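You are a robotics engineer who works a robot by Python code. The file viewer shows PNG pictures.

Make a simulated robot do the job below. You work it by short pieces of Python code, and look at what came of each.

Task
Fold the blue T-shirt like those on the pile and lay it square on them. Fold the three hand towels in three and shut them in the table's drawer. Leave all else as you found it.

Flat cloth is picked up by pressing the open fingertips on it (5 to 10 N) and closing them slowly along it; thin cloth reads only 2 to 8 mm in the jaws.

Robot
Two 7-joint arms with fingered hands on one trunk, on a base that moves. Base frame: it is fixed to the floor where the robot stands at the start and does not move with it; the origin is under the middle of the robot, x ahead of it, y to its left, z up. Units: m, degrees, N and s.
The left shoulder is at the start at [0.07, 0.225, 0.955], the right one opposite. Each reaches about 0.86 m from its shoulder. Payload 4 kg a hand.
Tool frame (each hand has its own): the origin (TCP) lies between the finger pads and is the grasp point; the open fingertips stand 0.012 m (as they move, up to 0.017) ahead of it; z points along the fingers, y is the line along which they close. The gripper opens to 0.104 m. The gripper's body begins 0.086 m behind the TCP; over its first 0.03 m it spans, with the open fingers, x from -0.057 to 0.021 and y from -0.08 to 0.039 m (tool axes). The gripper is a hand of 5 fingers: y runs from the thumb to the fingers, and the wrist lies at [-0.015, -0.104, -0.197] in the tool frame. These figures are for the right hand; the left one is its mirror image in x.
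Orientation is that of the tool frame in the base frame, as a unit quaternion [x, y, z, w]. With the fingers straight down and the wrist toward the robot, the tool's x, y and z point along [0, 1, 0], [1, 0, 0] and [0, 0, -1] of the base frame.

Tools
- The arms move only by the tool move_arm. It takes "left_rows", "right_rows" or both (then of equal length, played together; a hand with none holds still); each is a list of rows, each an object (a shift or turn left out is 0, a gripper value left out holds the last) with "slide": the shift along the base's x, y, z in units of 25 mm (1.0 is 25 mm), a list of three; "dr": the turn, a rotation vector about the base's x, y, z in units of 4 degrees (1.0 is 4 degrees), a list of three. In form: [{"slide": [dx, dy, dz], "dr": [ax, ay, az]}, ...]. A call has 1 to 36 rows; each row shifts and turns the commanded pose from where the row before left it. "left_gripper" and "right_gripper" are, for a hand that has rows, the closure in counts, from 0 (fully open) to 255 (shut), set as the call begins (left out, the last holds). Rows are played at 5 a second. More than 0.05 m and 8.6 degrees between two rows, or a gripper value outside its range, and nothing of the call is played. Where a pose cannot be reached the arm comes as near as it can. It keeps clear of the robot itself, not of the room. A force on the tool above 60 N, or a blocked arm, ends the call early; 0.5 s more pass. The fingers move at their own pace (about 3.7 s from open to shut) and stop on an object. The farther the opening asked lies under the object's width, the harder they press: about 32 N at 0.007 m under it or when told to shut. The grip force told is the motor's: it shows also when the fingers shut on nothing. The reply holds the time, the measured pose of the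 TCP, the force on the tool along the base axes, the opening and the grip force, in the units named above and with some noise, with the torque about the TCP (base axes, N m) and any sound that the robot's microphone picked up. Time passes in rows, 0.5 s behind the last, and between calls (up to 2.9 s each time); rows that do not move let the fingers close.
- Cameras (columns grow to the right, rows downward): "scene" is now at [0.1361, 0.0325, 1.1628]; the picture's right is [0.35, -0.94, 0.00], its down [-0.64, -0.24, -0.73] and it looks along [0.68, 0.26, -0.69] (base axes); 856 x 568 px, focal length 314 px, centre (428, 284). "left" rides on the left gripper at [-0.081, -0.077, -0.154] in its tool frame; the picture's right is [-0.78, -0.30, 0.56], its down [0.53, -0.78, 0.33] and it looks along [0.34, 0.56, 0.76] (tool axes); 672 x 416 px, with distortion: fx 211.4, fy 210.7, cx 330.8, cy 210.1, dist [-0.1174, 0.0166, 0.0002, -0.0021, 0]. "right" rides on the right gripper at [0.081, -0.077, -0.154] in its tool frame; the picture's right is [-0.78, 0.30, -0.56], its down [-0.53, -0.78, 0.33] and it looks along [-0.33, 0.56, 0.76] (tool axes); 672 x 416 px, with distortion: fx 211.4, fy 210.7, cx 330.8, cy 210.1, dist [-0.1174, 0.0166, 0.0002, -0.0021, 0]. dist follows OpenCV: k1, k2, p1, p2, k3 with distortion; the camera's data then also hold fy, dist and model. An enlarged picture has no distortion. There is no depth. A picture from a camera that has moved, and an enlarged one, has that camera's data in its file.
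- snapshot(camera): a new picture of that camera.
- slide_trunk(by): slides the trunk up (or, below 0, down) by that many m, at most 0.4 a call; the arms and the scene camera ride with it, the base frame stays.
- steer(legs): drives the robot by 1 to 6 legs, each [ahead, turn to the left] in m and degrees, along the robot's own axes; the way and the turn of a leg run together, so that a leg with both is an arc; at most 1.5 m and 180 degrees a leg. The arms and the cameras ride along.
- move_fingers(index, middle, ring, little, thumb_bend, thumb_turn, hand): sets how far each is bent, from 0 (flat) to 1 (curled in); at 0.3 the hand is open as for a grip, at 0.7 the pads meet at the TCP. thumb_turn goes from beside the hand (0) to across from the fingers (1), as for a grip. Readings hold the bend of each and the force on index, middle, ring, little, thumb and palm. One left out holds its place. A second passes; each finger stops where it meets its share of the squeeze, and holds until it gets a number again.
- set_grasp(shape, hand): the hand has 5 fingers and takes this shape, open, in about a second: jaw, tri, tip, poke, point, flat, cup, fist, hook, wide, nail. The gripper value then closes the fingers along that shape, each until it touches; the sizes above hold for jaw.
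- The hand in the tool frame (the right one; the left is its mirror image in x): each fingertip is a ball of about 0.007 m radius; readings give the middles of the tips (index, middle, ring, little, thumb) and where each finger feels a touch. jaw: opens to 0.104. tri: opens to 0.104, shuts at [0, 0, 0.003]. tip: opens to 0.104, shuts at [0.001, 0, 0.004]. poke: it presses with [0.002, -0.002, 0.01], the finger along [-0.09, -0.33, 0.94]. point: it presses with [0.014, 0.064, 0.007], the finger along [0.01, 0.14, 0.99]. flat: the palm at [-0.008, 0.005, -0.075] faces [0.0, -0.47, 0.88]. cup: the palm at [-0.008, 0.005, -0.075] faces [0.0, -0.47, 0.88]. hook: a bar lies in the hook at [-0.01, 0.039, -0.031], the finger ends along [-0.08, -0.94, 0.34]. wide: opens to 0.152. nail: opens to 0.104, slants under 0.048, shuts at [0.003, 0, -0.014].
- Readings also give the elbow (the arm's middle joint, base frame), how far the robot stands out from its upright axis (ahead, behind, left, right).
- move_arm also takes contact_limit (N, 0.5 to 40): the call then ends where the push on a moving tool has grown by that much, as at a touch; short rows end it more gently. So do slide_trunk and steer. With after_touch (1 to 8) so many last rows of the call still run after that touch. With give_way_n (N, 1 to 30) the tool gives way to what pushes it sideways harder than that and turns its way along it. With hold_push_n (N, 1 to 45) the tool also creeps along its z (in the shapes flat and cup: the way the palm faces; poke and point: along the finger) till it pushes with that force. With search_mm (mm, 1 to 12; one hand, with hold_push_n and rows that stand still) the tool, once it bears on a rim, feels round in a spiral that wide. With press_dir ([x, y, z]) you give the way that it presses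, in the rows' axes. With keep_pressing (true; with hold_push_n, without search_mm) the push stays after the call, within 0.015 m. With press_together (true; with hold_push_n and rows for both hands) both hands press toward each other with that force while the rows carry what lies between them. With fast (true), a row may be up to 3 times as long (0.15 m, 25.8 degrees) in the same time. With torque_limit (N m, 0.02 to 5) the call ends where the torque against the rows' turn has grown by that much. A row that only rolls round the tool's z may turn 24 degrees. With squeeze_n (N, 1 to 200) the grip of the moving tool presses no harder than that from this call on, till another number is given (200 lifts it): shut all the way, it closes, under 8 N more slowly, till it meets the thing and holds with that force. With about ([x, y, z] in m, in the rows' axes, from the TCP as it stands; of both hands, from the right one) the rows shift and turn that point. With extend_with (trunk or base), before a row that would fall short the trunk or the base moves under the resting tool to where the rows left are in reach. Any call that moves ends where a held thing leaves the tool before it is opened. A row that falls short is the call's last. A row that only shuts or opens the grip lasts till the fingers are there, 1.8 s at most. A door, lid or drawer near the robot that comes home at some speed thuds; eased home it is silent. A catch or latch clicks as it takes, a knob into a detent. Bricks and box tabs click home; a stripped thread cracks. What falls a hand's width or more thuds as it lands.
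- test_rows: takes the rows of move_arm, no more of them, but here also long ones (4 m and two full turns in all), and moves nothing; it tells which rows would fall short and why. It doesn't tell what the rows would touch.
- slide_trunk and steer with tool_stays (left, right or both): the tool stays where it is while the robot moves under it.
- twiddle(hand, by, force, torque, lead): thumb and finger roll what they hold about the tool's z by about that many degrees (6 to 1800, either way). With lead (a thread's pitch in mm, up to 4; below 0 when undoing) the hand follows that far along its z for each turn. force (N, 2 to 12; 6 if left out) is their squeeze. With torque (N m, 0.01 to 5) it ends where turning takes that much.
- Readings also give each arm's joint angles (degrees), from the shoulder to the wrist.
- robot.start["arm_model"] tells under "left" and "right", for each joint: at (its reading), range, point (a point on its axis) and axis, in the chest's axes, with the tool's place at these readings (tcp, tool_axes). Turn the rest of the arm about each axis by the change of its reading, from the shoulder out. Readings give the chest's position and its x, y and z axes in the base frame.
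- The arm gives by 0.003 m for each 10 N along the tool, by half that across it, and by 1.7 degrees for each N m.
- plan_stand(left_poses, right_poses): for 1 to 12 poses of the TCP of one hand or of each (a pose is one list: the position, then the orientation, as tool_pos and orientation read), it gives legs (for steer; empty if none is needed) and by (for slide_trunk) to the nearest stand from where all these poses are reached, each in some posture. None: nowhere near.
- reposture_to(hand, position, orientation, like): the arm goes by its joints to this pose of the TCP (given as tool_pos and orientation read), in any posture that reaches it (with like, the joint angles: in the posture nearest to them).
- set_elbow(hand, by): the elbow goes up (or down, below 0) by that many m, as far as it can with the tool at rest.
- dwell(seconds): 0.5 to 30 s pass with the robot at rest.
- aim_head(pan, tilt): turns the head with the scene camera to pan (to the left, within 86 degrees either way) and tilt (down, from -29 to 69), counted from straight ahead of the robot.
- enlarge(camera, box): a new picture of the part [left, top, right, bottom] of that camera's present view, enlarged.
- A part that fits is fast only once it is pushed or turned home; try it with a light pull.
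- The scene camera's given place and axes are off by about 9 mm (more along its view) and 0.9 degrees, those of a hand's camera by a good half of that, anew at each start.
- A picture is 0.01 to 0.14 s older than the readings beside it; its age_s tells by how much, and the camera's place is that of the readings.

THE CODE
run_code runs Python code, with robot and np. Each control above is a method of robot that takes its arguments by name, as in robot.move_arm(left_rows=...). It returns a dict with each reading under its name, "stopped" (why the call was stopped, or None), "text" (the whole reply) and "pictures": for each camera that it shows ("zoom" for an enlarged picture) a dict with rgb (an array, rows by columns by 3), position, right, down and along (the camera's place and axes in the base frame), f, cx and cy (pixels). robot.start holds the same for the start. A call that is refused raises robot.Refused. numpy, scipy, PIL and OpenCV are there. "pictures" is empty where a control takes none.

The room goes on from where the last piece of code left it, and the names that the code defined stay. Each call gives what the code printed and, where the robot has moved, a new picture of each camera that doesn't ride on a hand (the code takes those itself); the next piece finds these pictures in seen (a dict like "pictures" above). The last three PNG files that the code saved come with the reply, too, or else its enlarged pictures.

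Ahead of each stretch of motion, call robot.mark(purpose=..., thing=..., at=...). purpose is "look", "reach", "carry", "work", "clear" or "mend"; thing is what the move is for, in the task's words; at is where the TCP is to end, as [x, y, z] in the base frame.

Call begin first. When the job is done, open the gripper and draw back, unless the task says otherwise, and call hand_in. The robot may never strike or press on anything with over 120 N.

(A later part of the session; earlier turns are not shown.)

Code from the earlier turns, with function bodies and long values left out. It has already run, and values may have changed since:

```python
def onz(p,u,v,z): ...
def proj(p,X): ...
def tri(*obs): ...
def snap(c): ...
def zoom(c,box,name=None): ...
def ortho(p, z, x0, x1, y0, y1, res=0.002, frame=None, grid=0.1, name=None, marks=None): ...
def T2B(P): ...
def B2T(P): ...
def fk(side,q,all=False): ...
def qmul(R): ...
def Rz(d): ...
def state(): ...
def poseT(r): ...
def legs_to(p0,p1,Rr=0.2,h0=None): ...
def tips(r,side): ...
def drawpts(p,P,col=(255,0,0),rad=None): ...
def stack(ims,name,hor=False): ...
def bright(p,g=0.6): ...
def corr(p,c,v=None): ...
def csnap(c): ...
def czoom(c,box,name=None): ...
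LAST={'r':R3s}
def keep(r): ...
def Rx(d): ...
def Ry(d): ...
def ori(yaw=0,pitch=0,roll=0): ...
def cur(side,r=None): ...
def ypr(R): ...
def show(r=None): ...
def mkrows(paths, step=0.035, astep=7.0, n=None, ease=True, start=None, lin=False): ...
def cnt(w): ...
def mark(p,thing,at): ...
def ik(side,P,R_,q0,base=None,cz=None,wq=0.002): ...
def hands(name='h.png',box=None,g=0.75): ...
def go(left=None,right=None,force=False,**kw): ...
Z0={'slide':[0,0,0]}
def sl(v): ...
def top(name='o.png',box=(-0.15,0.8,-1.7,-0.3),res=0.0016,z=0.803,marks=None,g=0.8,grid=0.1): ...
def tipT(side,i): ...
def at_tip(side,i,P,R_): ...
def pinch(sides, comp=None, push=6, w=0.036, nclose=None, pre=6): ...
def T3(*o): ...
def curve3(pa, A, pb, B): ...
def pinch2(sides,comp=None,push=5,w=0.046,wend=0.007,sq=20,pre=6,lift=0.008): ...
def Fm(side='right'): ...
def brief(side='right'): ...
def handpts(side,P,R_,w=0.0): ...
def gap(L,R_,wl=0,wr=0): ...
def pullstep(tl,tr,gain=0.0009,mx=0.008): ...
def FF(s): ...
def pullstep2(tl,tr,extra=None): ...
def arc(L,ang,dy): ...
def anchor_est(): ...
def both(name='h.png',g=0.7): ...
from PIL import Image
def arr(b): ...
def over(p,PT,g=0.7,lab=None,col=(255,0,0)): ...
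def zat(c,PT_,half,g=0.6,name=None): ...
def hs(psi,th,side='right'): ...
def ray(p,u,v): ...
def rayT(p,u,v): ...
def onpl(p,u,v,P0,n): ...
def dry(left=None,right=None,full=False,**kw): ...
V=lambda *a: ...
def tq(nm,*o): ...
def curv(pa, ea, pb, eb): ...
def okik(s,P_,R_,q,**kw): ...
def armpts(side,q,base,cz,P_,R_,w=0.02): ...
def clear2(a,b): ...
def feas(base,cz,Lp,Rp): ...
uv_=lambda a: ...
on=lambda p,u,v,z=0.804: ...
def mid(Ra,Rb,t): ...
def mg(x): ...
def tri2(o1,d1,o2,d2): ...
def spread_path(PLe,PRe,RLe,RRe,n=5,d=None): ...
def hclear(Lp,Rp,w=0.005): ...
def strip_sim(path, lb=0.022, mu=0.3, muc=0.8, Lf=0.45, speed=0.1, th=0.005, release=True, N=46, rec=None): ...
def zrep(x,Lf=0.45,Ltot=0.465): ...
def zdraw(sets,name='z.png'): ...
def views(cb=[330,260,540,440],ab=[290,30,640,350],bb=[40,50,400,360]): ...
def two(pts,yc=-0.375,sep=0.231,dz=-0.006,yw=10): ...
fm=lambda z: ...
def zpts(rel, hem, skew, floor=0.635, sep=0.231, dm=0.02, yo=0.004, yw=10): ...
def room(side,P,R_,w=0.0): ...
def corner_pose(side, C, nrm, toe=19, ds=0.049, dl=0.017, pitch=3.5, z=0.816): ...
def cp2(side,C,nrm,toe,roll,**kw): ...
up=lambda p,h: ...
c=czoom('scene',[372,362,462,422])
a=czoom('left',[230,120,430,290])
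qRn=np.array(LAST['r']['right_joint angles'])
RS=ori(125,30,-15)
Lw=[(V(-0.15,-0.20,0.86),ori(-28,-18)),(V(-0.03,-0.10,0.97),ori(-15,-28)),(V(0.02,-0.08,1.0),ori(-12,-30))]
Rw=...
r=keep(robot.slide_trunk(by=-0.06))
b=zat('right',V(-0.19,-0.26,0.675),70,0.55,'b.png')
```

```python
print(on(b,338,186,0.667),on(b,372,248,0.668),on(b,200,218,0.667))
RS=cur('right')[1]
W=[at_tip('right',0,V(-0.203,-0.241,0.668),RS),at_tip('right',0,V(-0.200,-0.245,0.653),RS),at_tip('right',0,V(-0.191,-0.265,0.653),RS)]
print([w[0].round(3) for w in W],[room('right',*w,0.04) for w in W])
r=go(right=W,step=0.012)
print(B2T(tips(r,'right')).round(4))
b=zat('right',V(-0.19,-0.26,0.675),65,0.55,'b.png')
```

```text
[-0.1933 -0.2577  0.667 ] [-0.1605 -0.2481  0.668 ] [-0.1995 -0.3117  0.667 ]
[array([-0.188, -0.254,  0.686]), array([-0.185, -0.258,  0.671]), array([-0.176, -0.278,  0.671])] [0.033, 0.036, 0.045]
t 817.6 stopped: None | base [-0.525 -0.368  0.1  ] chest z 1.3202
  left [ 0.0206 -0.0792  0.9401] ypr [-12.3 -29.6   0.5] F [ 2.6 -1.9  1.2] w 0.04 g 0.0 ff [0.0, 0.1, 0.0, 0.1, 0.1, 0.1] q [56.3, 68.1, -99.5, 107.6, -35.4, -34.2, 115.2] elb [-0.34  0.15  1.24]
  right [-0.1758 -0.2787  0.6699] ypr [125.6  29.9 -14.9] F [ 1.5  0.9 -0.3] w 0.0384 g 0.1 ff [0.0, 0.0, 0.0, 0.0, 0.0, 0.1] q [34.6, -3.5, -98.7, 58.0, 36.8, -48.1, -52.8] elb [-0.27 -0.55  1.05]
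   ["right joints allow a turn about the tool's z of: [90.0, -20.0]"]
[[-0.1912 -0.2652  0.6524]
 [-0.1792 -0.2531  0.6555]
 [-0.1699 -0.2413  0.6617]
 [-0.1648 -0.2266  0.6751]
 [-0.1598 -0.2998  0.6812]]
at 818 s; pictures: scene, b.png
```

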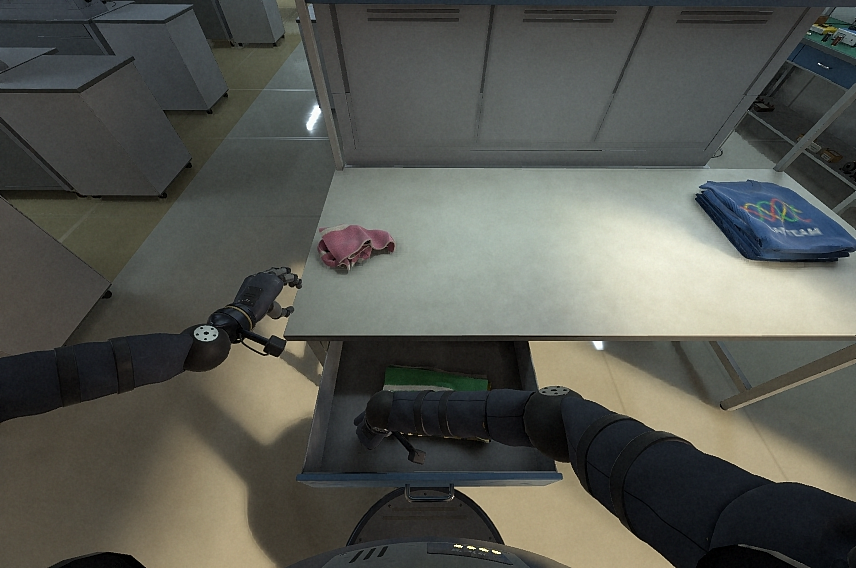

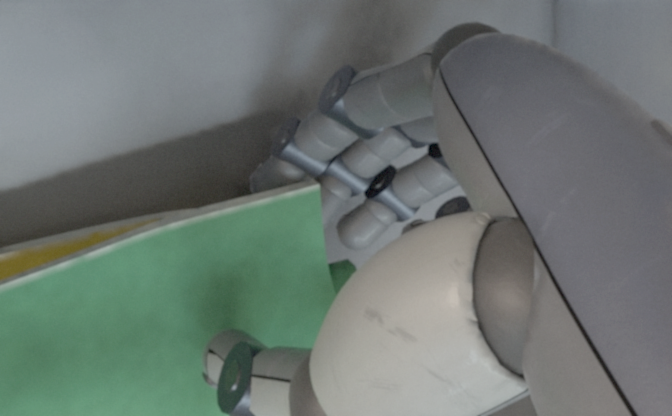

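```python
rows=[sl([0,0,0.005]),sl([-0.001,0.001,0.003])]+[sl([-0.001,0.0016,0.0006])]*5+[Z0]*3
r=keep(robot.move_arm(right_rows=rows,right_gripper=255,squeeze_n=15)); brief('right')
print(B2T(tips(r,'right')).round(4))
b=zat('right',V(-0.185,-0.27,0.68),60,0.55,'b.png')
```

```text
right [-0.1823 -0.2689  0.6811] F [ 1.  -1.8 -1.7] g 15.2 tips y [ 0.0027  0.0039 -0.0128] 
[[-0.1874 -0.2732  0.6747]
 [-0.1744 -0.2602  0.6776]
 [-0.1613 -0.2506  0.6864]
 [-0.1586 -0.2364  0.6999]
 [-0.1734 -0.2784  0.6844]]
at 820 s; pictures: scene, b.png
```

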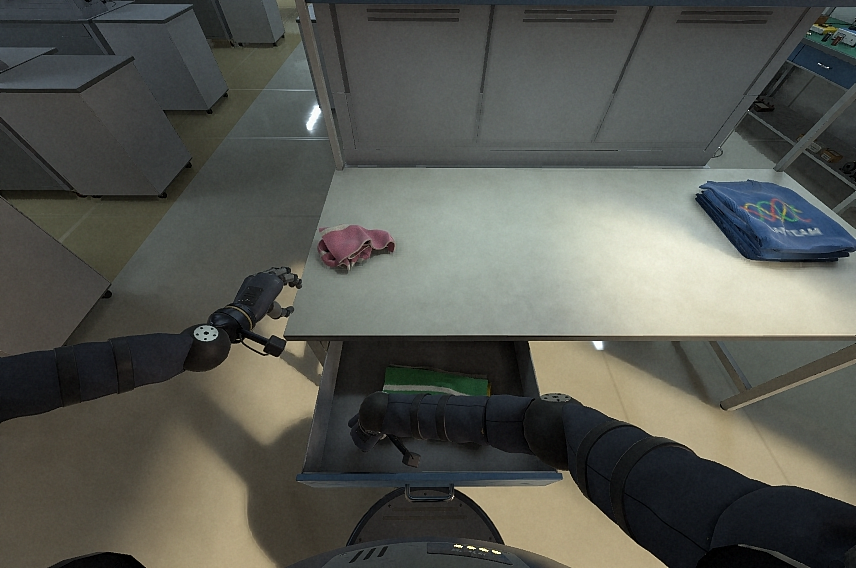

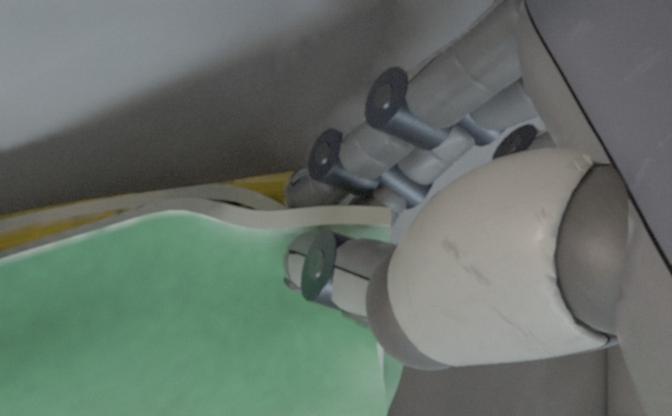

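```python
W=[(V(-0.168,-0.281,0.725),RS),(V(-0.125,-0.305,0.778),ori(122,24,-10)),(V(-0.088,-0.322,0.800),ori(120,18,-5)),(V(-0.085,-0.312,0.765),ori(120,20,-5))]
print([room('right',*w,0.0) for w in W],dry(right=W,step=0.016))
mark('mend','green hand towel',V(-0.15,-0.283,0.70))
r=go(right=W,step=0.016); brief('right')
c=czoom('scene',[360,345,510,445]); Image.fromarray(arr(bright(c,0.5))).save('c.png'); both('h.png',0.6)
```

```text
[0.056, 0.086, 0.047, 0.045] (15, 'every row is in reach')
t 823.1 stopped: None | base [-0.525 -0.368  0.1  ] chest z 1.3201
  left [ 0.0207 -0.0792  0.9401] ypr [-12.3 -29.6   0.5] F [ 2.7 -1.8  1.4] w 0.04 g 0.1 ff [0.0, 0.1, 0.0, 0.0, 0.0, 0.0] q [56.3, 68.1, -99.5, 107.6, -35.3, -34.2, 115.2] elb [-0.34  0.15  1.24]
  right [-0.0847 -0.3121  0.7651] ypr [119.7  20.   -4.9] F [ 0.7 -0.9  1.2] w 0.0 g 15.4 ff [0.0, 0.0, 0.0, 0.0, 0.0, 0.0] q [43.5, 2.9, -80.1, 62.2, 59.2, -62.7, -65.8] elb [-0.23 -0.59  1.08]
   ["right joints allow a turn about the tool's z of: [110.0, -40.0]"]
right [-0.0847 -0.3121  0.7651] F [ 0.7 -0.9  1.2] g 15.4 tips y [ 0.0038  0.0046 -0.0125]
at 823 s; pictures: scene, c.png, h.png
```

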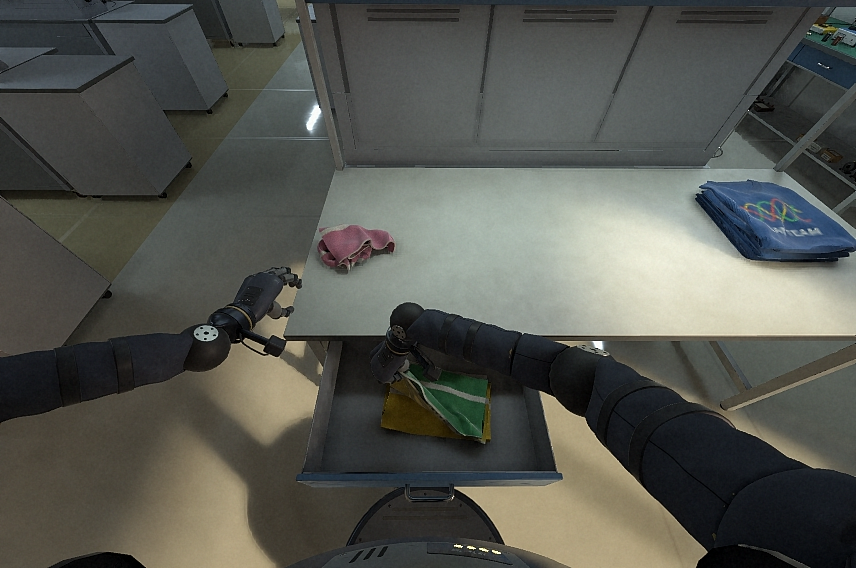

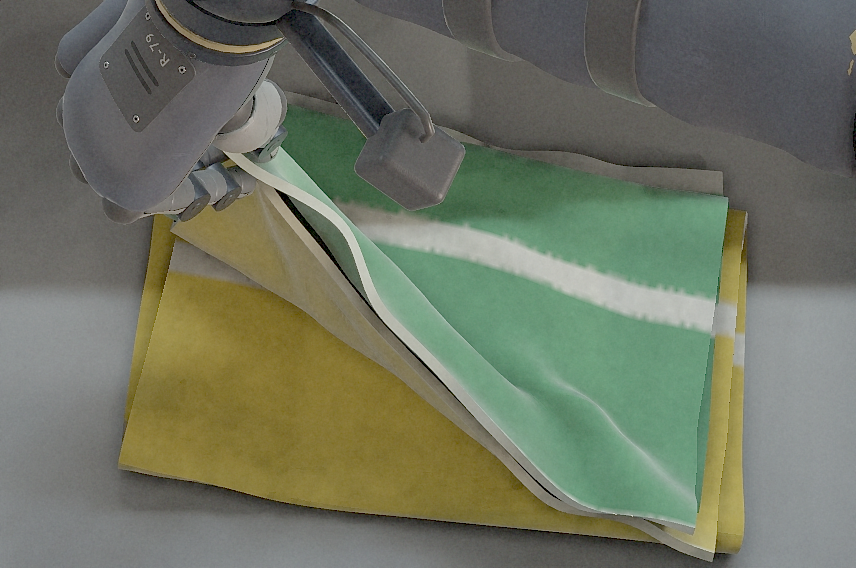

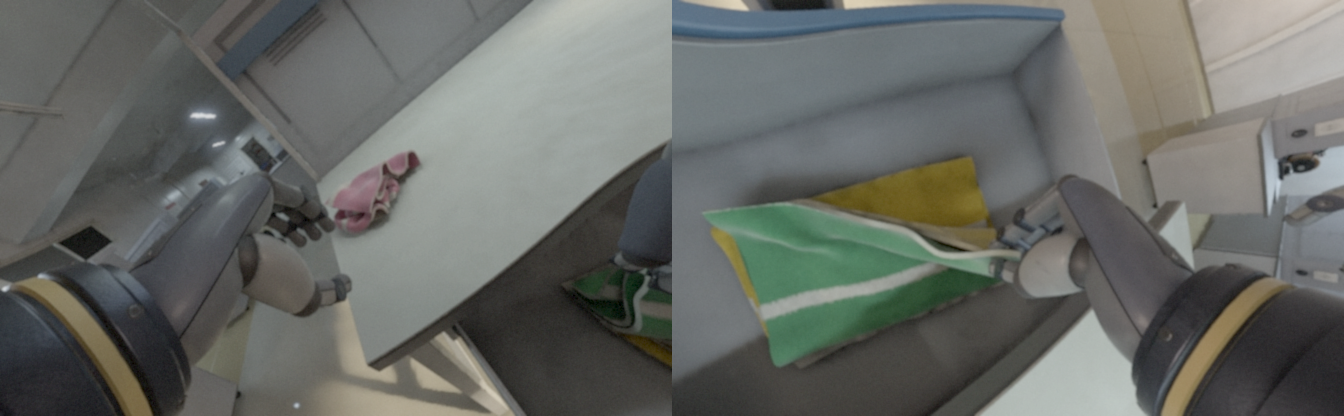

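```python
b=czoom('right',[250,190,400,310]); Image.fromarray(arr(bright(b,0.5))).save('b.png')
c=czoom('scene',[378,355,438,395]); Image.fromarray(arr(bright(c,0.45))).save('c.png')
a=czoom('left',[540,230,660,370]); Image.fromarray(arr(bright(a,0.45))).save('a.png')
print(np.array(LAST['r']['right_fingertips']))
```

```text
[[ 0.0072  0.0038  0.0035]
 [-0.0111  0.0046  0.0046]
 [-0.0283 -0.0004  0.0014]
 [-0.0427  0.0016 -0.012 ]
 [-0.0005 -0.0125  0.0037]]
at 823 s; pictures: b.png, c.png, a.png
```

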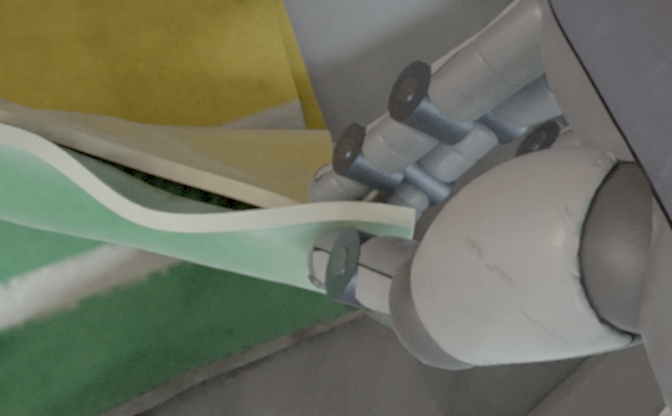

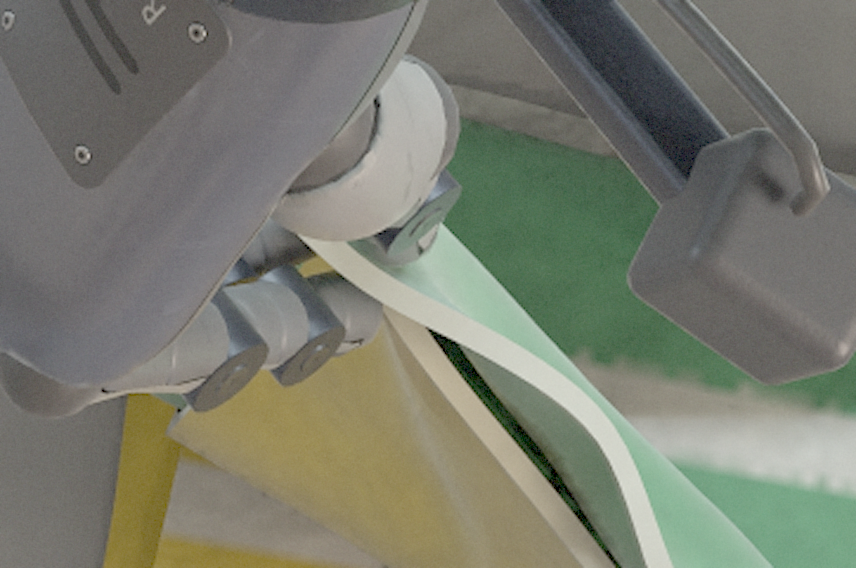

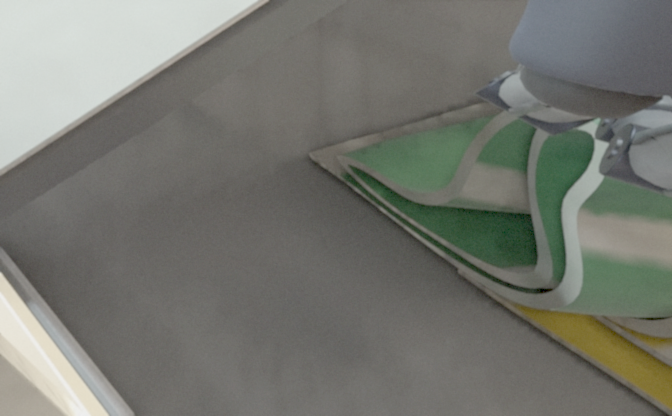

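```python
r=go(right=[(V(-0.122,-0.297,0.742),ori(122,25,-10))],step=0.012,quiet=True)
print([l for l in r['text'].split('\n') if l.startswith('right_') and ('bend' in l or 'touch' in l or 'finger' in l)])
r=keep(robot.move_fingers(middle=0.55,ring=0.55,little=0.55,hand='right')); brief('right')
b=czoom('right',[150,140,400,340]); Image.fromarray(arr(bright(b,0.5))).save('b.png')
c=czoom('scene',[360,345,510,445]); Image.fromarray(arr(bright(c,0.45))).save('c.png')
a=czoom('left',[540,230,660,370]); Image.fromarray(arr(bright(a,0.45))).save('a.png')
```

```text
['right_bend: [0.7, 0.7, 0.72, 0.72, 0.7, 1.0]', 'right_finger forces: [0.1, 0.0, 0.0, 0.1, 0.0, 0.0]', 'right_fingertips: [[0.0072, 0.0038, 0.0035], [-0.0111, 0.0046, 0.0046], [-0.0283, -0.0004, 0.0014], [-0.0427, 0.0016, -0.012], [-0.0005, -0.0125, 0.0037]]']
right [-0.1222 -0.2973  0.7414] F [ 1.4 -0.8  0.2] g 0.1 tips y [ 0.0055  0.0193 -0.0067]
at 826 s; pictures: scene, b.png, c.png, a.png
```

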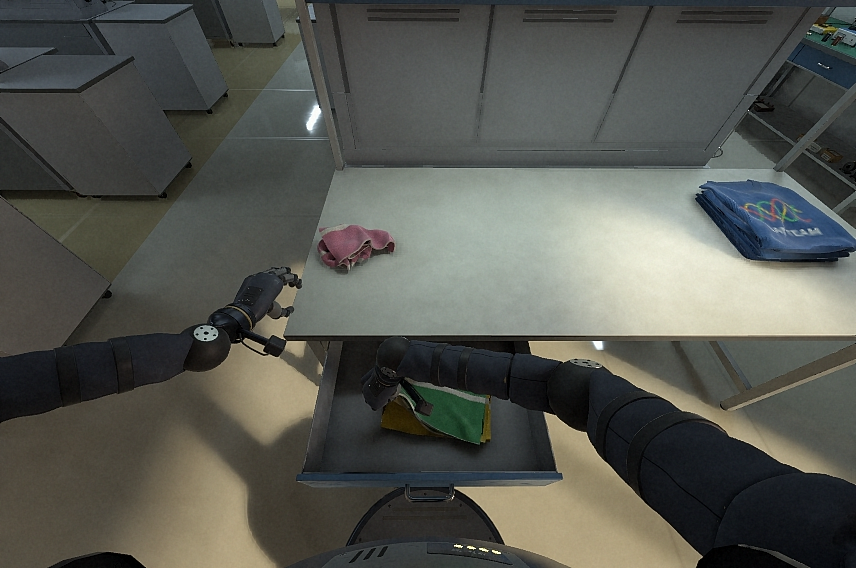

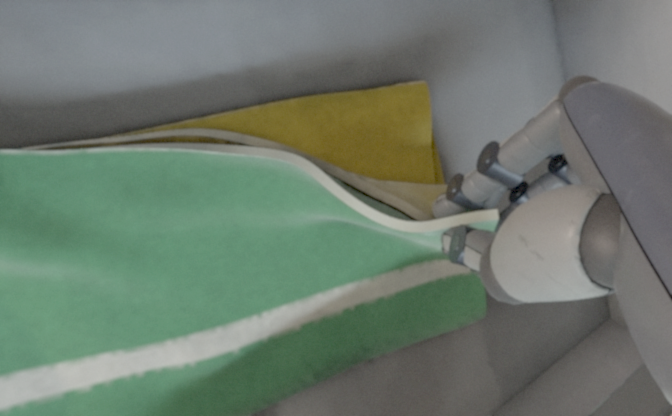

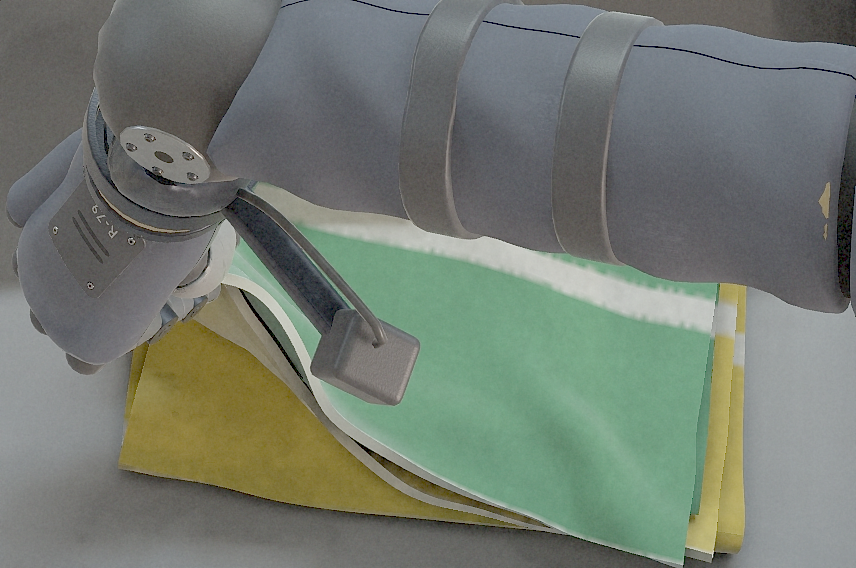

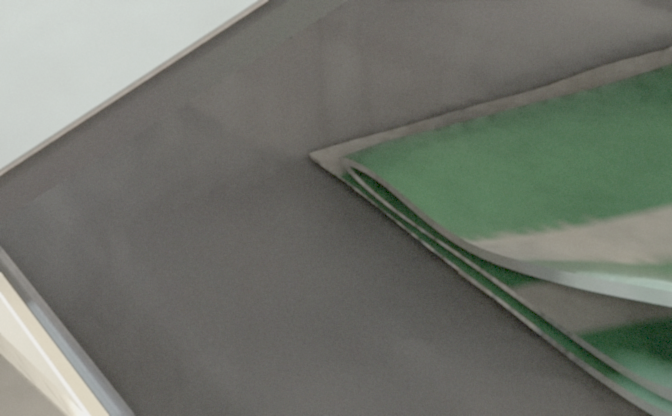

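```python
r=go(right=[(V(-0.146,-0.287,0.716),RS)],step=0.012,quiet=True)
mark('clear','green hand towel',V(-0.18,-0.23,0.76))
r=keep(robot.move_arm(right_rows=[Z0]*4,right_gripper=cnt(0.035)))
W=[(V(-0.168,-0.255,0.712),RS),(V(-0.185,-0.228,0.722),RS),(V(-0.18,-0.225,0.79),ori(115,22,-10))]
print([room('right',*w,0.035) for w in W])
r=go(right=W,step=0.016)
b=czoom('right',[20,130,400,410]); Image.fromarray(arr(bright(b,0.5))).save('b.png')
c=czoom('scene',[350,345,520,458]); Image.fromarray(arr(bright(c,0.45))).save('c.png')
```

```text
[0.053, 0.032, 0.065]
t 832.0 stopped: None | base [-0.525 -0.368  0.1  ] chest z 1.32
  left [ 0.0206 -0.0792  0.94  ] ypr [-12.3 -29.6   0.5] F [ 2.7 -1.7  1.4] w 0.04 g 0.1 ff [0.0, 0.1, 0.1, 0.0, 0.0, 0.0] q [56.3, 68.1, -99.5, 107.6, -35.3, -34.2, 115.2] elb [-0.34  0.15  1.24]
  right [-0.1799 -0.2247  0.7899] ypr [114.8  22.  -10. ] F [ 0.5 -1.3 -2. ] w 0.0353 g 0.0 ff [0.0, 0.1, 0.1, 0.1, 0.1, 0.1] q [37.0, -3.8, -84.8, 75.1, 39.2, -67.1, -41.3] elb [-0.26 -0.55  1.06]
   ["right joints allow a turn about the tool's z of: [80.0, -30.0]"]
at 832 s; pictures: scene, b.png, c.png
```

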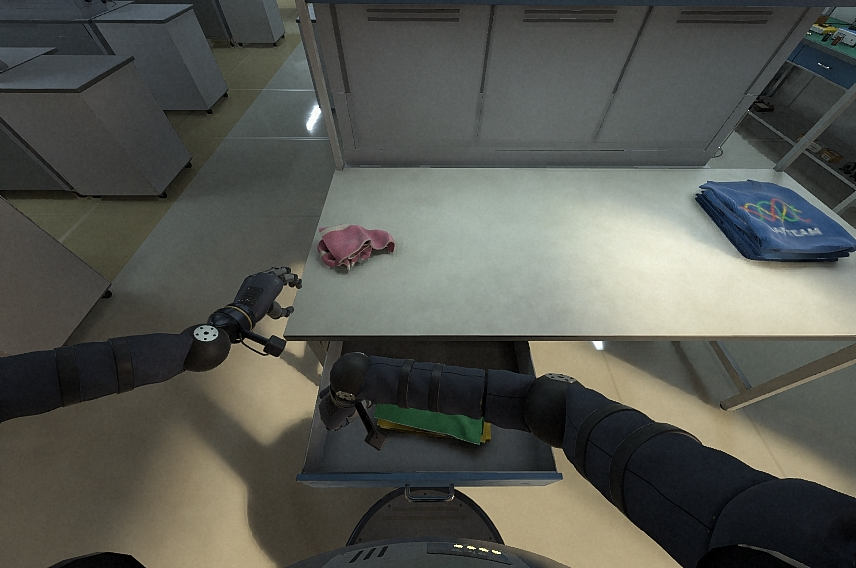

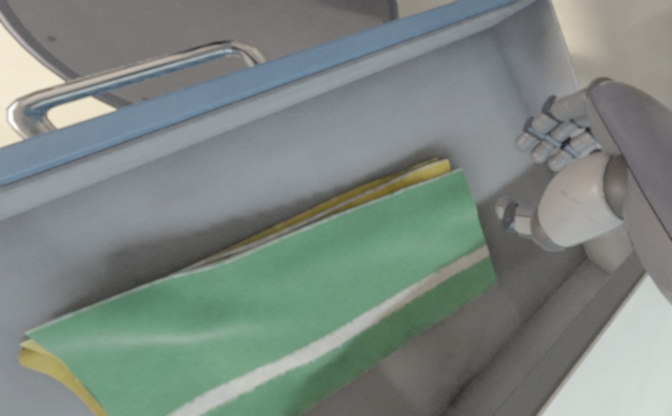

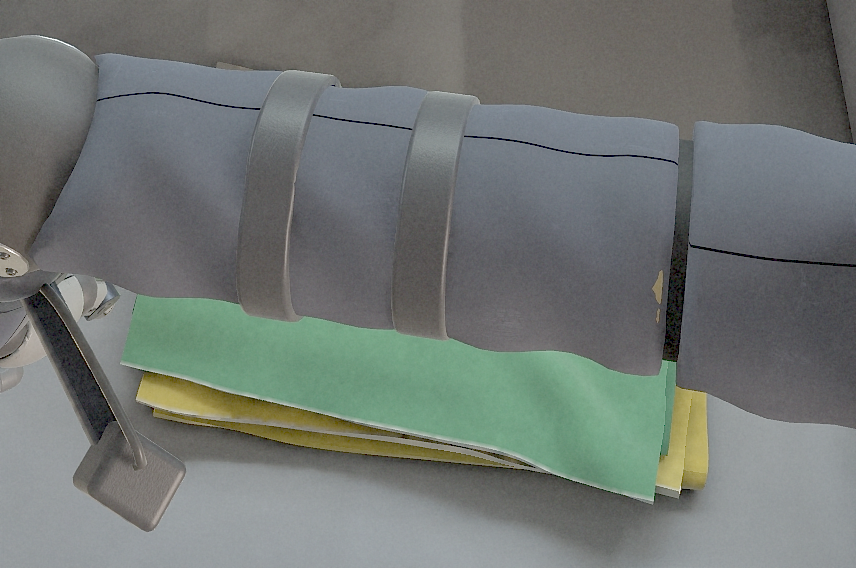

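```python
R1=ori(25,-28)
Rw=[(V(-0.14,-0.30,0.87),mid(cur('right')[1],R1,0.35)),(V(0.04,-0.43,0.94),R1)]
mark('reach','pink hand towel',V(0.27,-0.26,0.83))
r=go(right=Rw)
c=czoom('scene',[350,345,520,458]); Image.fromarray(arr(bright(c,0.45))).save('c.png')
a=czoom('left',[540,230,660,370]); Image.fromarray(arr(bright(a,0.45))).save('a.png')
```

```text
t 835.7 stopped: None | base [-0.525 -0.368  0.1  ] chest z 1.32
  left [ 0.0208 -0.0792  0.94  ] ypr [-12.3 -29.6   0.5] F [ 3.1 -1.9  0.6] w 0.04 g 0.0 ff [0.0, 0.0, 0.0, 0.1, 0.1, 0.0] q [56.3, 68.1, -99.5, 107.6, -35.3, -34.2, 115.2] elb [-0.34  0.15  1.24]
  right [ 0.0398 -0.4302  0.9398] ypr [ 25.2 -28.    0.1] F [ 1.8 -0.7 -2.3] w 0.0353 g 0.1 ff [0.0, 0.0, 0.1, 0.0, 0.0, 0.0] q [13.0, 21.2, -34.5, 103.8, 7.0, -38.6, 19.8] elb [-0.37 -0.7   1.02]
   ["right joints allow a turn about the tool's z of: [40.0, -50.0]"]
at 836 s; pictures: scene, c.png, a.png
```

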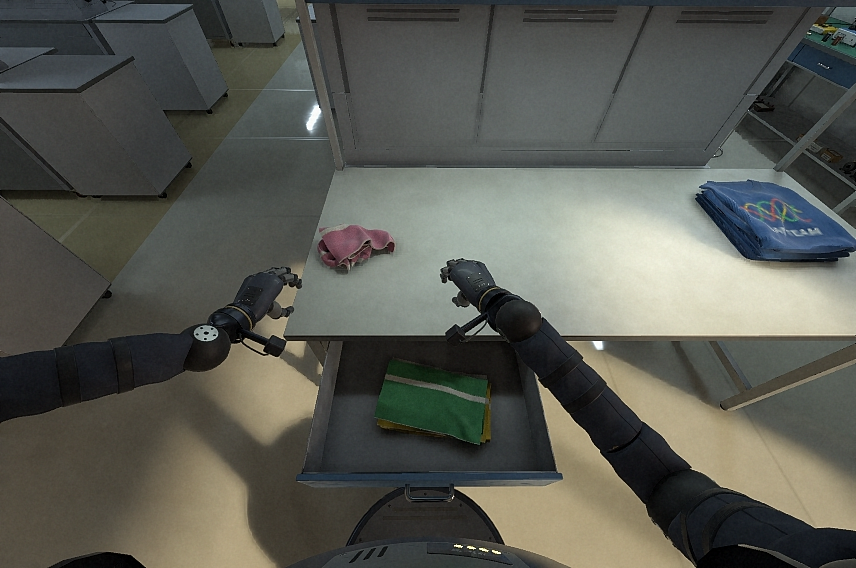

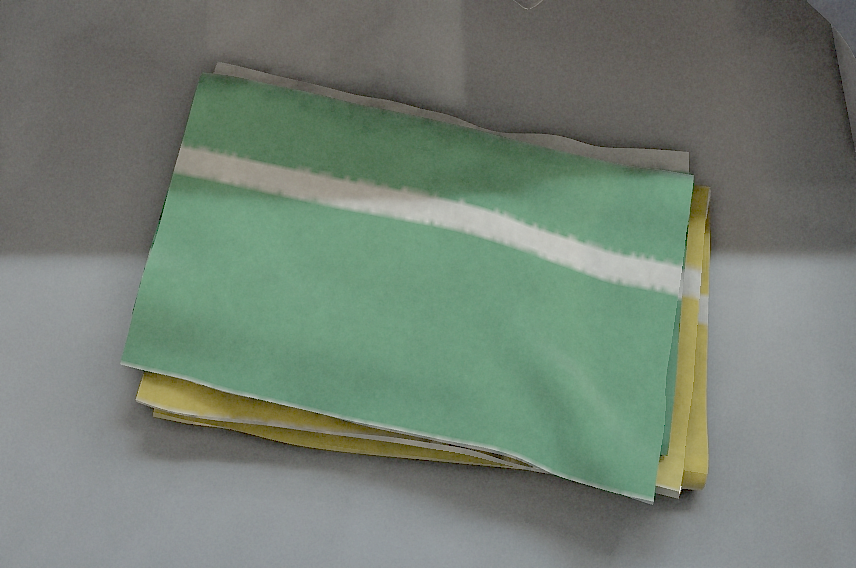

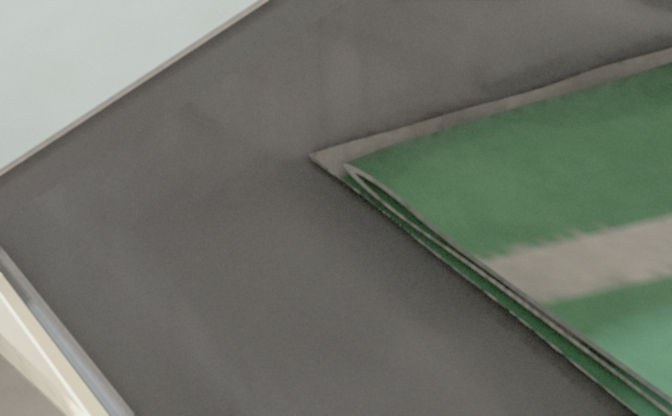

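```python
pts={nm:on(c,*q,z) for nm,q,z in [('hemL',(218,62),0.641),('f2L',(203,74),0.652),('f1L',(133,312),0.668),('topL',(121,363),0.67),('hemR',(689,152),0.655),('f2R',(693,175),0.675),('f1R',(668,455),0.672),('topR',(653,501),0.675),('YtopL',(137,400),0.66),('Yf1L',(154,416),0.645),('YtopR',(680,497),0.66),('Yf2R',(710,188),0.655)]}
for k_,v in pts.items(): print(k_,v)
import cv2
print(cv2.minAreaRect(np.array([v[:2] for k_,v in pts.items() if k_[0]!='Y'],np.float32)))
print(tq('hemL',(c,218,62),(a,310,155)),tq('f2L',(c,203,74),(a,346,166)))
```

```text
hemL [ 0.0129 -0.276   0.641 ]
f2L [ 4.000e-04 -2.689e-01  6.520e-01]
f1L [-0.1377 -0.2433  0.668 ]
topL [-0.1633 -0.2399  0.67  ]
hemR [-0.0488 -0.5441  0.655 ]
f2R [-0.0696 -0.5406  0.675 ]
f1R [-0.2083 -0.5114  0.672 ]
topR [-0.2292 -0.5014  0.675 ]
YtopL [-0.1785 -0.2481  0.66  ]
Yf1L [-0.1825 -0.2553  0.645 ]
YtopR [-0.2247 -0.5172  0.66  ]
Yf2R [-0.0694 -0.5531  0.655 ]
((-0.10825563967227936, -0.38915911316871643), (0.2831287682056427, 0.1853809803724289), 77.03972625732422)
hemL [ 0.009 -0.276  0.647] [0.0009 0.0009] d=0.216
f2L [-0.01  -0.271  0.672] [0.001 0.001] d=0.189
[ 0.0091 -0.2765  0.6471] [-0.0097 -0.2712  0.6722]
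at 836 s; pictures: none, as the robot has not moved
```

```python
c=zat('scene',V(0.27,-0.18,0.83),34,0.7,'c.png'); a=zat('left',V(0.27,-0.18,0.83),45,0.7,'a.png'); b=zat('right',V(0.27,-0.18,0.83),45,0.7,'b.png')
```

```text
at 836 s; pictures: c.png, a.png, b.png
```

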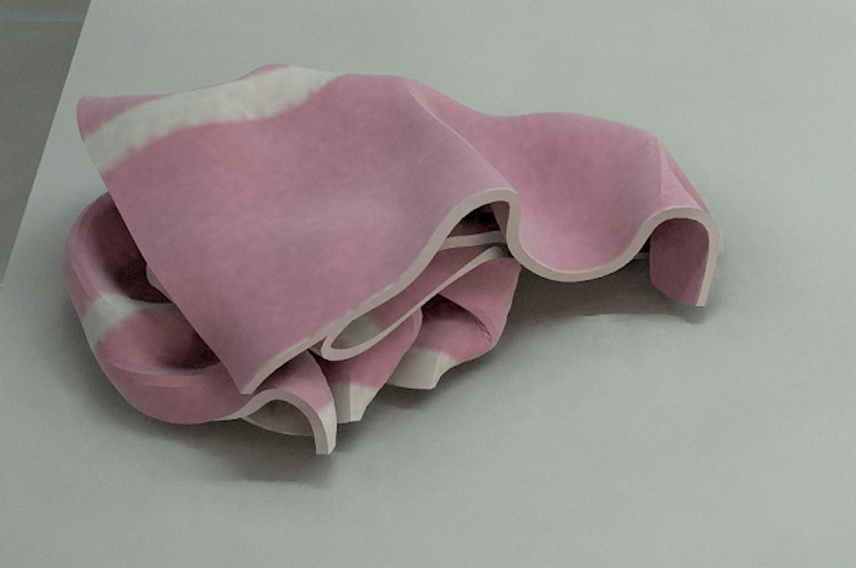

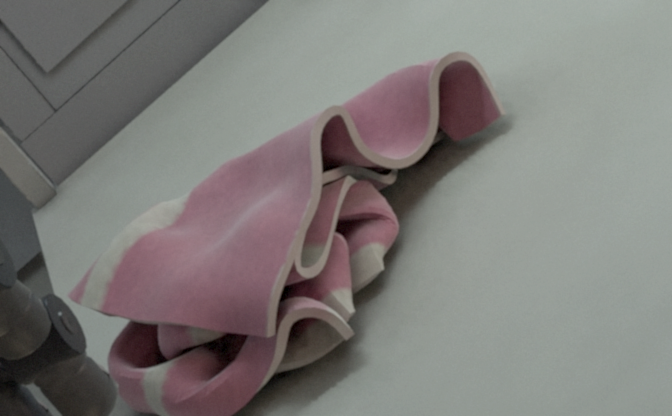

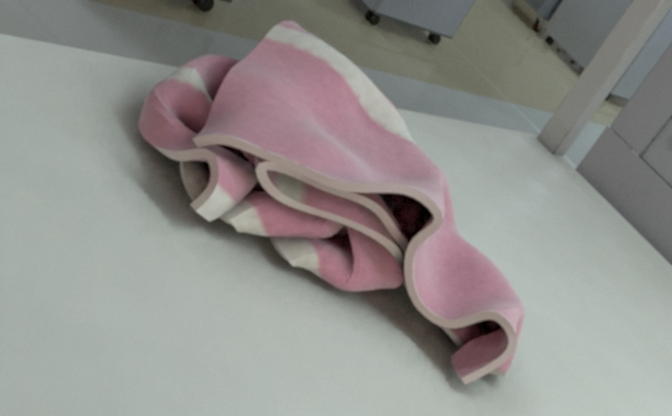

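```python
G=V(0.27,-0.18,0.83)
Pb=tq('Pb',(c,246,392),(a,271,336),(b,196,142))
Pa=tq('Pa',(c,702,305),(a,502,113),(b,465,382))
tq('arch top',(c,682,212),(a,455,56),(b,488,317))
tq('dip',(c,570,275),(a,392,163),(b,418,303))
tq('peak',(c,497,193),(a,335,110),(b,428,200))
tq('loop',(c,335,355),(a,309,275),(b,261,172))
tq('white corner',(c,323,453),(a,349,337),(b,195,210))
tq('white arch',(c,280,394),(a,297,312),(b,212,160))
tq('stripe L',(c,96,155),(a,95,305),(b,268,40))
tq('inner',(c,653,282),(a,447,138))
print('short edge'); curv(a,[(272,322),(276,290),(296,245),(312,190)],b,[(196,142),(215,139),(250,147),(300,170),(350,187),(400,188)])
print('long edge'); curv(a,[(240,332),(200,326),(150,318)],c,[(246,392),(200,335),(150,265),(105,175)])
print('Pa side'); curv(a,[(492,95),(478,70)],b,[(465,382),(495,366),(510,345),(505,325)])
```

```text
Pb [ 0.218 -0.124  0.828] [0.0015 0.0016 0.0006] d=0.077
Pa [ 0.282 -0.276  0.805] [0.0011 0.0007 0.0004] d=0.100
arch top [ 0.282 -0.269  0.845] [0.006  0.0029 0.0055] d=0.091
dip [ 0.291 -0.225  0.814] [0.0019 0.0028 0.0013] d=0.052
peak [ 0.271 -0.21   0.869] [0.0032 0.0031 0.0021] d=0.049
loop [ 0.228 -0.153  0.835] [0.0019 0.0025 0.0014] d=0.050
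white corner [ 0.207 -0.149  0.809] [0.0014 0.001  0.0006] d=0.074
white arch [ 0.215 -0.138  0.83 ] [0.0024 0.0019 0.0009] d=0.069
stripe L [ 0.305 -0.063  0.856] [0.0028 0.0022 0.0028] d=0.125
inner [ 0.298 -0.255  0.803] [0.0015 0.0015] d=0.084
short edge
   (272, 322) [ 0.2151 -0.1288  0.8333] 0.0002
   (276, 290) [ 0.2211 -0.1388  0.8407] 0.0001
   (296, 245) [ 0.2296 -0.1578  0.847 ] 0.0001
   (312, 190) [ 0.2504 -0.1797  0.8524] 0.0001
long edge
   (240, 332) [ 0.2282 -0.1152  0.832 ] 0.0001
   (200, 326) [ 0.2416 -0.1028  0.8401] 0.0
   (150, 318) [ 0.2624 -0.0862  0.8496] 0.0002
Pa side
   (492, 95) [ 0.2866 -0.2785  0.813 ] 0.0001
   (478, 70) [ 0.2904 -0.2804  0.8262] 0.0001
at 836 s; pictures: none, as the robot has not moved
```

```python
print([on(c,*q,0.802) for q in [(702,305),(685,302),(668,297),(655,285)]],[on(c,*q,0.825) for q in [(718,235),(700,185),(675,152)]])
qRn=np.array(LAST['r']['right_joint angles'])
for cz in (1.32,1.27):
    for psi,th in ((35,-45),(50,-45),(35,-55),(50,-55)):
        H=handpts('right',V(0.292,-0.272,0.826),hs(psi,th,'right'),0.02)
        print(cz,psi,th,okik('right',V(0.292,-0.272,0.826),hs(psi,th,'right'),qRn,base=np.array([-0.355,-0.368,0]),cz=cz),(H[0][:,2]-H[1]).min().round(4))
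r=keep(robot.steer(legs=[[0.17,0]])); show()
c=zat('scene',V(0.27,-0.2,0.83),40,0.7,'c.png'); a=zat('left',V(0.27,-0.18,0.83),70,0.7,'a.png'); b=zat('right',V(0.27,-0.22,0.83),60,0.7,'b.png')
```

```text
[array([ 0.2857, -0.2745,  0.802 ]), array([ 0.2873, -0.2681,  0.802 ]), array([ 0.2898, -0.2616,  0.802 ]), array([ 0.296 , -0.2564,  0.802 ])] [array([ 0.299 , -0.2814,  0.825 ]), array([ 0.3251, -0.2732,  0.825 ]), array([ 0.3429, -0.2628,  0.825 ])]
1.32 35 -45 (np.False_, [35, -20, -47, 32, -47, -51, 147], 0.0) 0.7876
1.32 50 -45 (np.True_, [27, -17, -30, 45, -49, -35, 120], 0.0) 0.7876
1.32 35 -55 (np.False_, [42, -22, -54, 26, -30, -57, 138], 0.0) 0.7933
1.32 50 -55 (np.True_, [32, -18, -34, 42, -39, -45, 111], 0.0) 0.7933
1.27 35 -45 (np.False_, [29, -19, -38, 50, -48, -56, 132], 0.0) 0.7876
1.27 50 -45 (np.False_, [22, -20, -22, 58, -44, -39, 102], 0.0) 0.7876
1.27 35 -55 (np.False_, [34, -21, -38, 45, -40, -63, 123], 0.0) 0.7933
1.27 50 -55 (np.False_, [28, -19, -29, 55, -37, -52, 99], 0.0) 0.7933
t 837.7 stopped: None | base [-0.358 -0.37   0.   ] chest z 1.32
  left [ 0.1878 -0.0794  0.9405] ypr [-12.3 -29.7   0.5] F [ 2.2 -1.   1.1] w 0.04 g 0.1 ff [0.0, 0.0, 0.0, 0.0, 0.1, 0.0] q [56.3, 68.1, -99.5, 107.6, -35.3, -34.2, 115.2] elb [-0.17  0.15  1.24]
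  right [ 0.2071 -0.4303  0.9404] ypr [ 25.4 -28.1  -0. ] F [ 2.4 -1.1 -2.3] w 0.0353 g 0.0 ff [0.0, 0.1, 0.0, 0.0, 0.0, 0.1] q [13.1, 21.2, -34.5, 103.7, 7.1, -38.6, 19.7] elb [-0.2  -0.7   1.02]
at 838 s; pictures: scene, c.png, a.png, b.png
```

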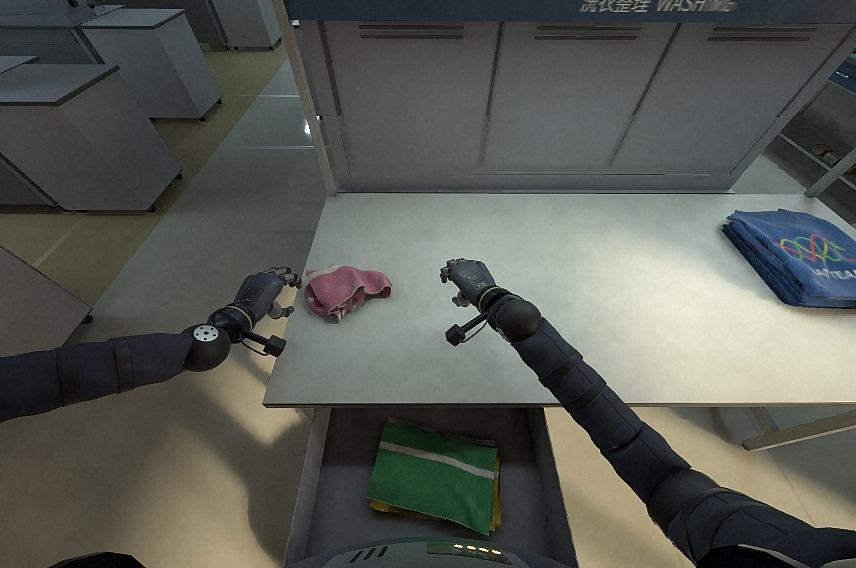

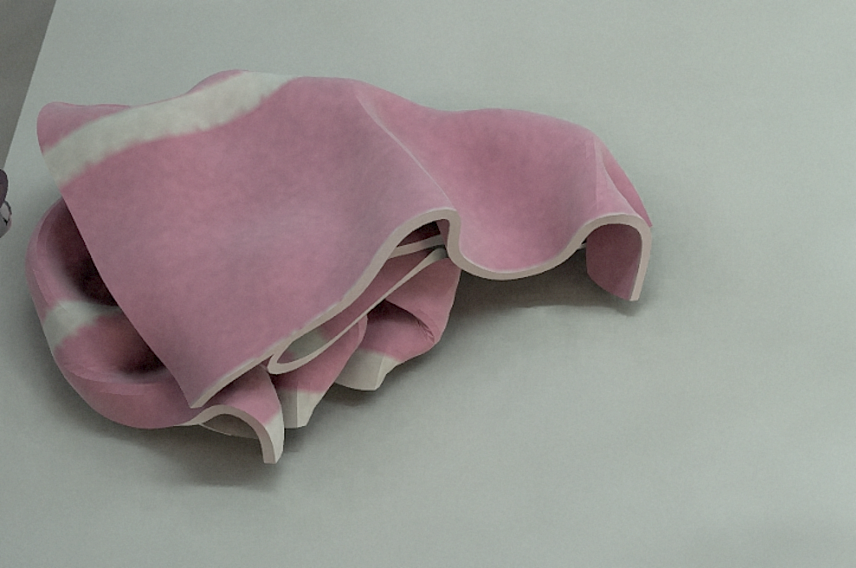

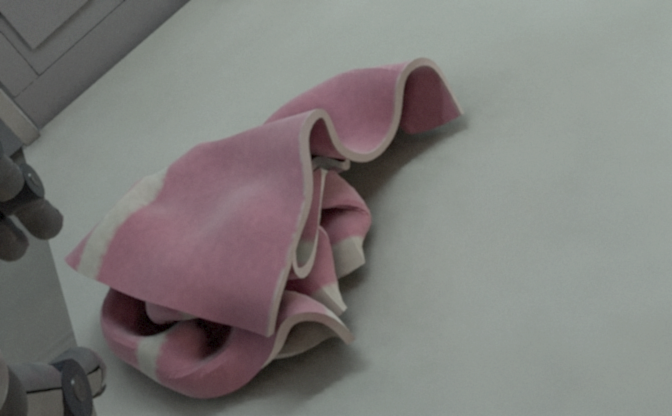

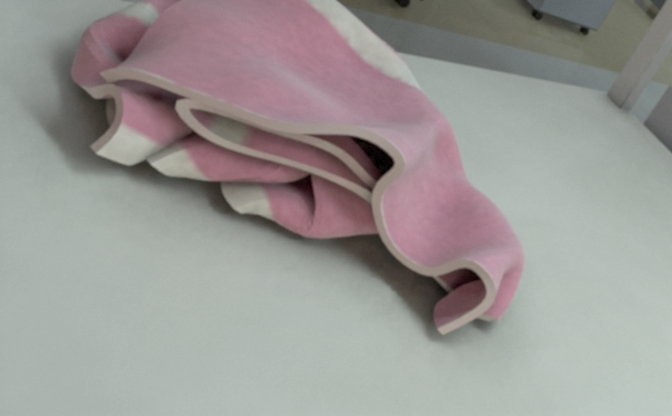

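```python
tq('Pa',(c,634,299),(a,462,114),(b,443,332))
curv(b,[(465,320),(484,305),(491,285),(478,267),(455,265),(435,272),(405,260)],a,[(462,114),(450,92),(437,70),(422,62),(405,70),(399,95),(396,125),(385,148),(362,158),(340,153),(330,130)])
print('long edge',[on(a,*q,0.802) for q in [(440,125),(415,133),(403,130)]],[on(b,*q,0.802) for q in [(434,318),(440,300),(498,320)]])
RP=hs(48,-52,'right')
Rw=[(V(0.235,-0.35,0.875),mid(cur('right')[1],RP,0.7)),(V(0.268,-0.305,0.836),RP)]
print(dry(right=Rw+[(V(0.298,-0.275,0.826),RP)]))
r=go(right=Rw,rg=cnt(0.026),step=0.025)
print(B2T(tips(r,'right')).round(4))
b=zat('right',V(0.29,-0.275,0.82),50,0.7,'b.png'); a=zat('left',V(0.29,-0.275,0.82),35,0.7,'a.png')
```

```text
Pa [ 0.281 -0.275  0.805] [0.0014 0.0009 0.0006] d=0.099
   (465, 320) [ 0.3292 -0.2547  0.7755] 0.0
   (484, 305) [ 0.3165 -0.2666  0.8051] 0.0002
   (491, 285) [ 0.2928 -0.2767  0.8377] 0.0
   (478, 267) [ 0.2893 -0.2676  0.8425] 0.0
   (455, 265) [ 0.3299 -0.2302  0.7984] 0.0001
   (435, 272) [ 0.2644 -0.2656  0.8423] 0.0
   (405, 260) [ 0.2861 -0.2329  0.8137] 0.0
long edge [array([ 0.2865, -0.2669,  0.802 ]), array([ 0.2933, -0.257 ,  0.802 ]), array([ 0.3012, -0.2559,  0.802 ])] [array([ 0.2851, -0.2643,  0.802 ]), array([ 0.2972, -0.2543,  0.802 ]), array([ 0.3199, -0.2768,  0.802 ])]
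(14, 'every row is in reach')
t 842.2 stopped: None | base [-0.358 -0.37   0.   ] chest z 1.3195
  left [ 0.1885 -0.0793  0.9402] ypr [-12.3 -29.6   0.5] F [ 1.8 -0.3  2.3] w 0.04 g 0.0 ff [0.0, 0.1, 0.0, 0.0, 0.0, 0.1] q [56.4, 68.2, -99.5, 107.7, -35.2, -34.2, 115.1] elb [-0.17  0.15  1.24]
  right [ 0.269  -0.3051  0.8358] ypr [-42.    0.   37.9] F [ 2.9 -2.2 -1.6] w 0.0252 g 0.1 ff [0.0, 0.0, 0.0, 0.0, 0.0, 0.0] q [39.0, -0.3, -70.7, 58.6, -14.3, -57.8, 132.5] elb [-0.08 -0.57  1.07]
   ["right joints allow a turn about the tool's z of: [50.0, -80.0]"]
[[ 0.2883 -0.3133  0.8362]
 [ 0.2792 -0.3234  0.8262]
 [ 0.2705 -0.3348  0.8188]
 [ 0.2595 -0.3514  0.8186]
 [ 0.2541 -0.2895  0.8337]]
at 842 s; pictures: scene, b.png, a.png
```

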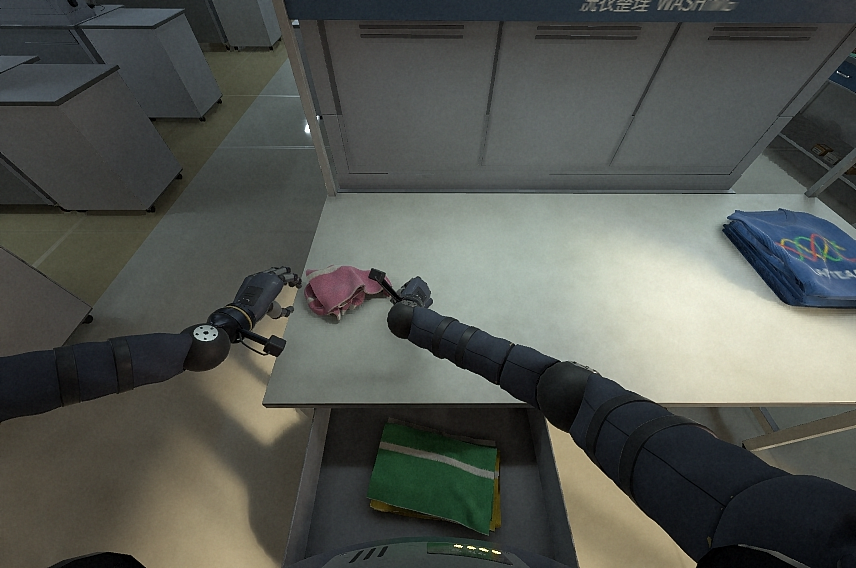

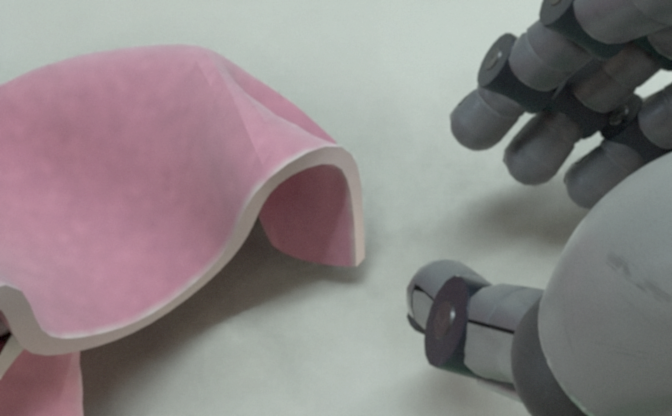

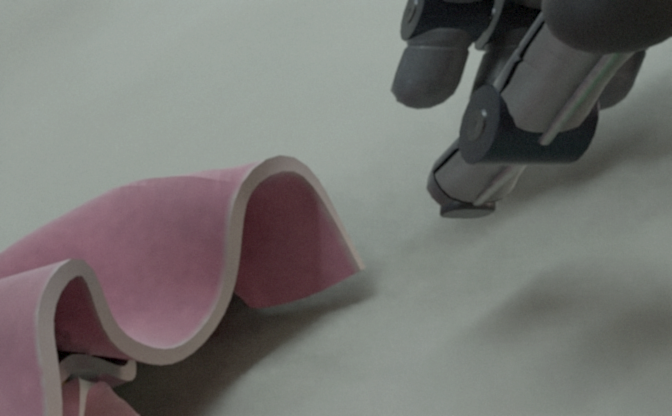

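```python
tq('Pa',(b,360,265),(a,363,269))
E=curv(b,[(359,235),(357,200),(350,170),(330,154),(300,161),(265,190),(245,228),(215,265),(170,303)],a,[(363,269),(345,240),(322,198),(303,172),(282,163),(258,173),(238,205),(232,250),(224,295),(200,338),(165,356),(135,348)])
print([on(b,*q,0.802) for q in [(330,265),(295,258),(272,245),(260,220)]])
```

```text
Pa [ 0.276 -0.273  0.808] [0.0007 0.0007] d=0.096
   (359, 235) [ 0.28   -0.2752  0.818 ] 0.0
   (357, 200) [ 0.285  -0.2778  0.8258] 0.0001
   (350, 170) [ 0.2891 -0.2788  0.8333] 0.0
   (330, 154) [ 0.2921 -0.2758  0.8386] 0.0001
   (300, 161) [ 0.2937 -0.2689  0.8381] 0.0
   (265, 190) [ 0.3174 -0.255   0.7913] 0.0001
   (245, 228) [ 0.2999 -0.2487  0.8071] 0.0001
   (215, 265) [ 0.2913 -0.2399  0.8111] 0.0
   (170, 303) [ 0.284  -0.2288  0.8166] 0.0001
[array([ 0.283 , -0.2656,  0.802 ]), array([ 0.2887, -0.2579,  0.802 ]), array([ 0.2948, -0.2534,  0.802 ]), array([ 0.3031, -0.2524,  0.802 ])]
at 842 s; pictures: none, as the robot has not moved
```

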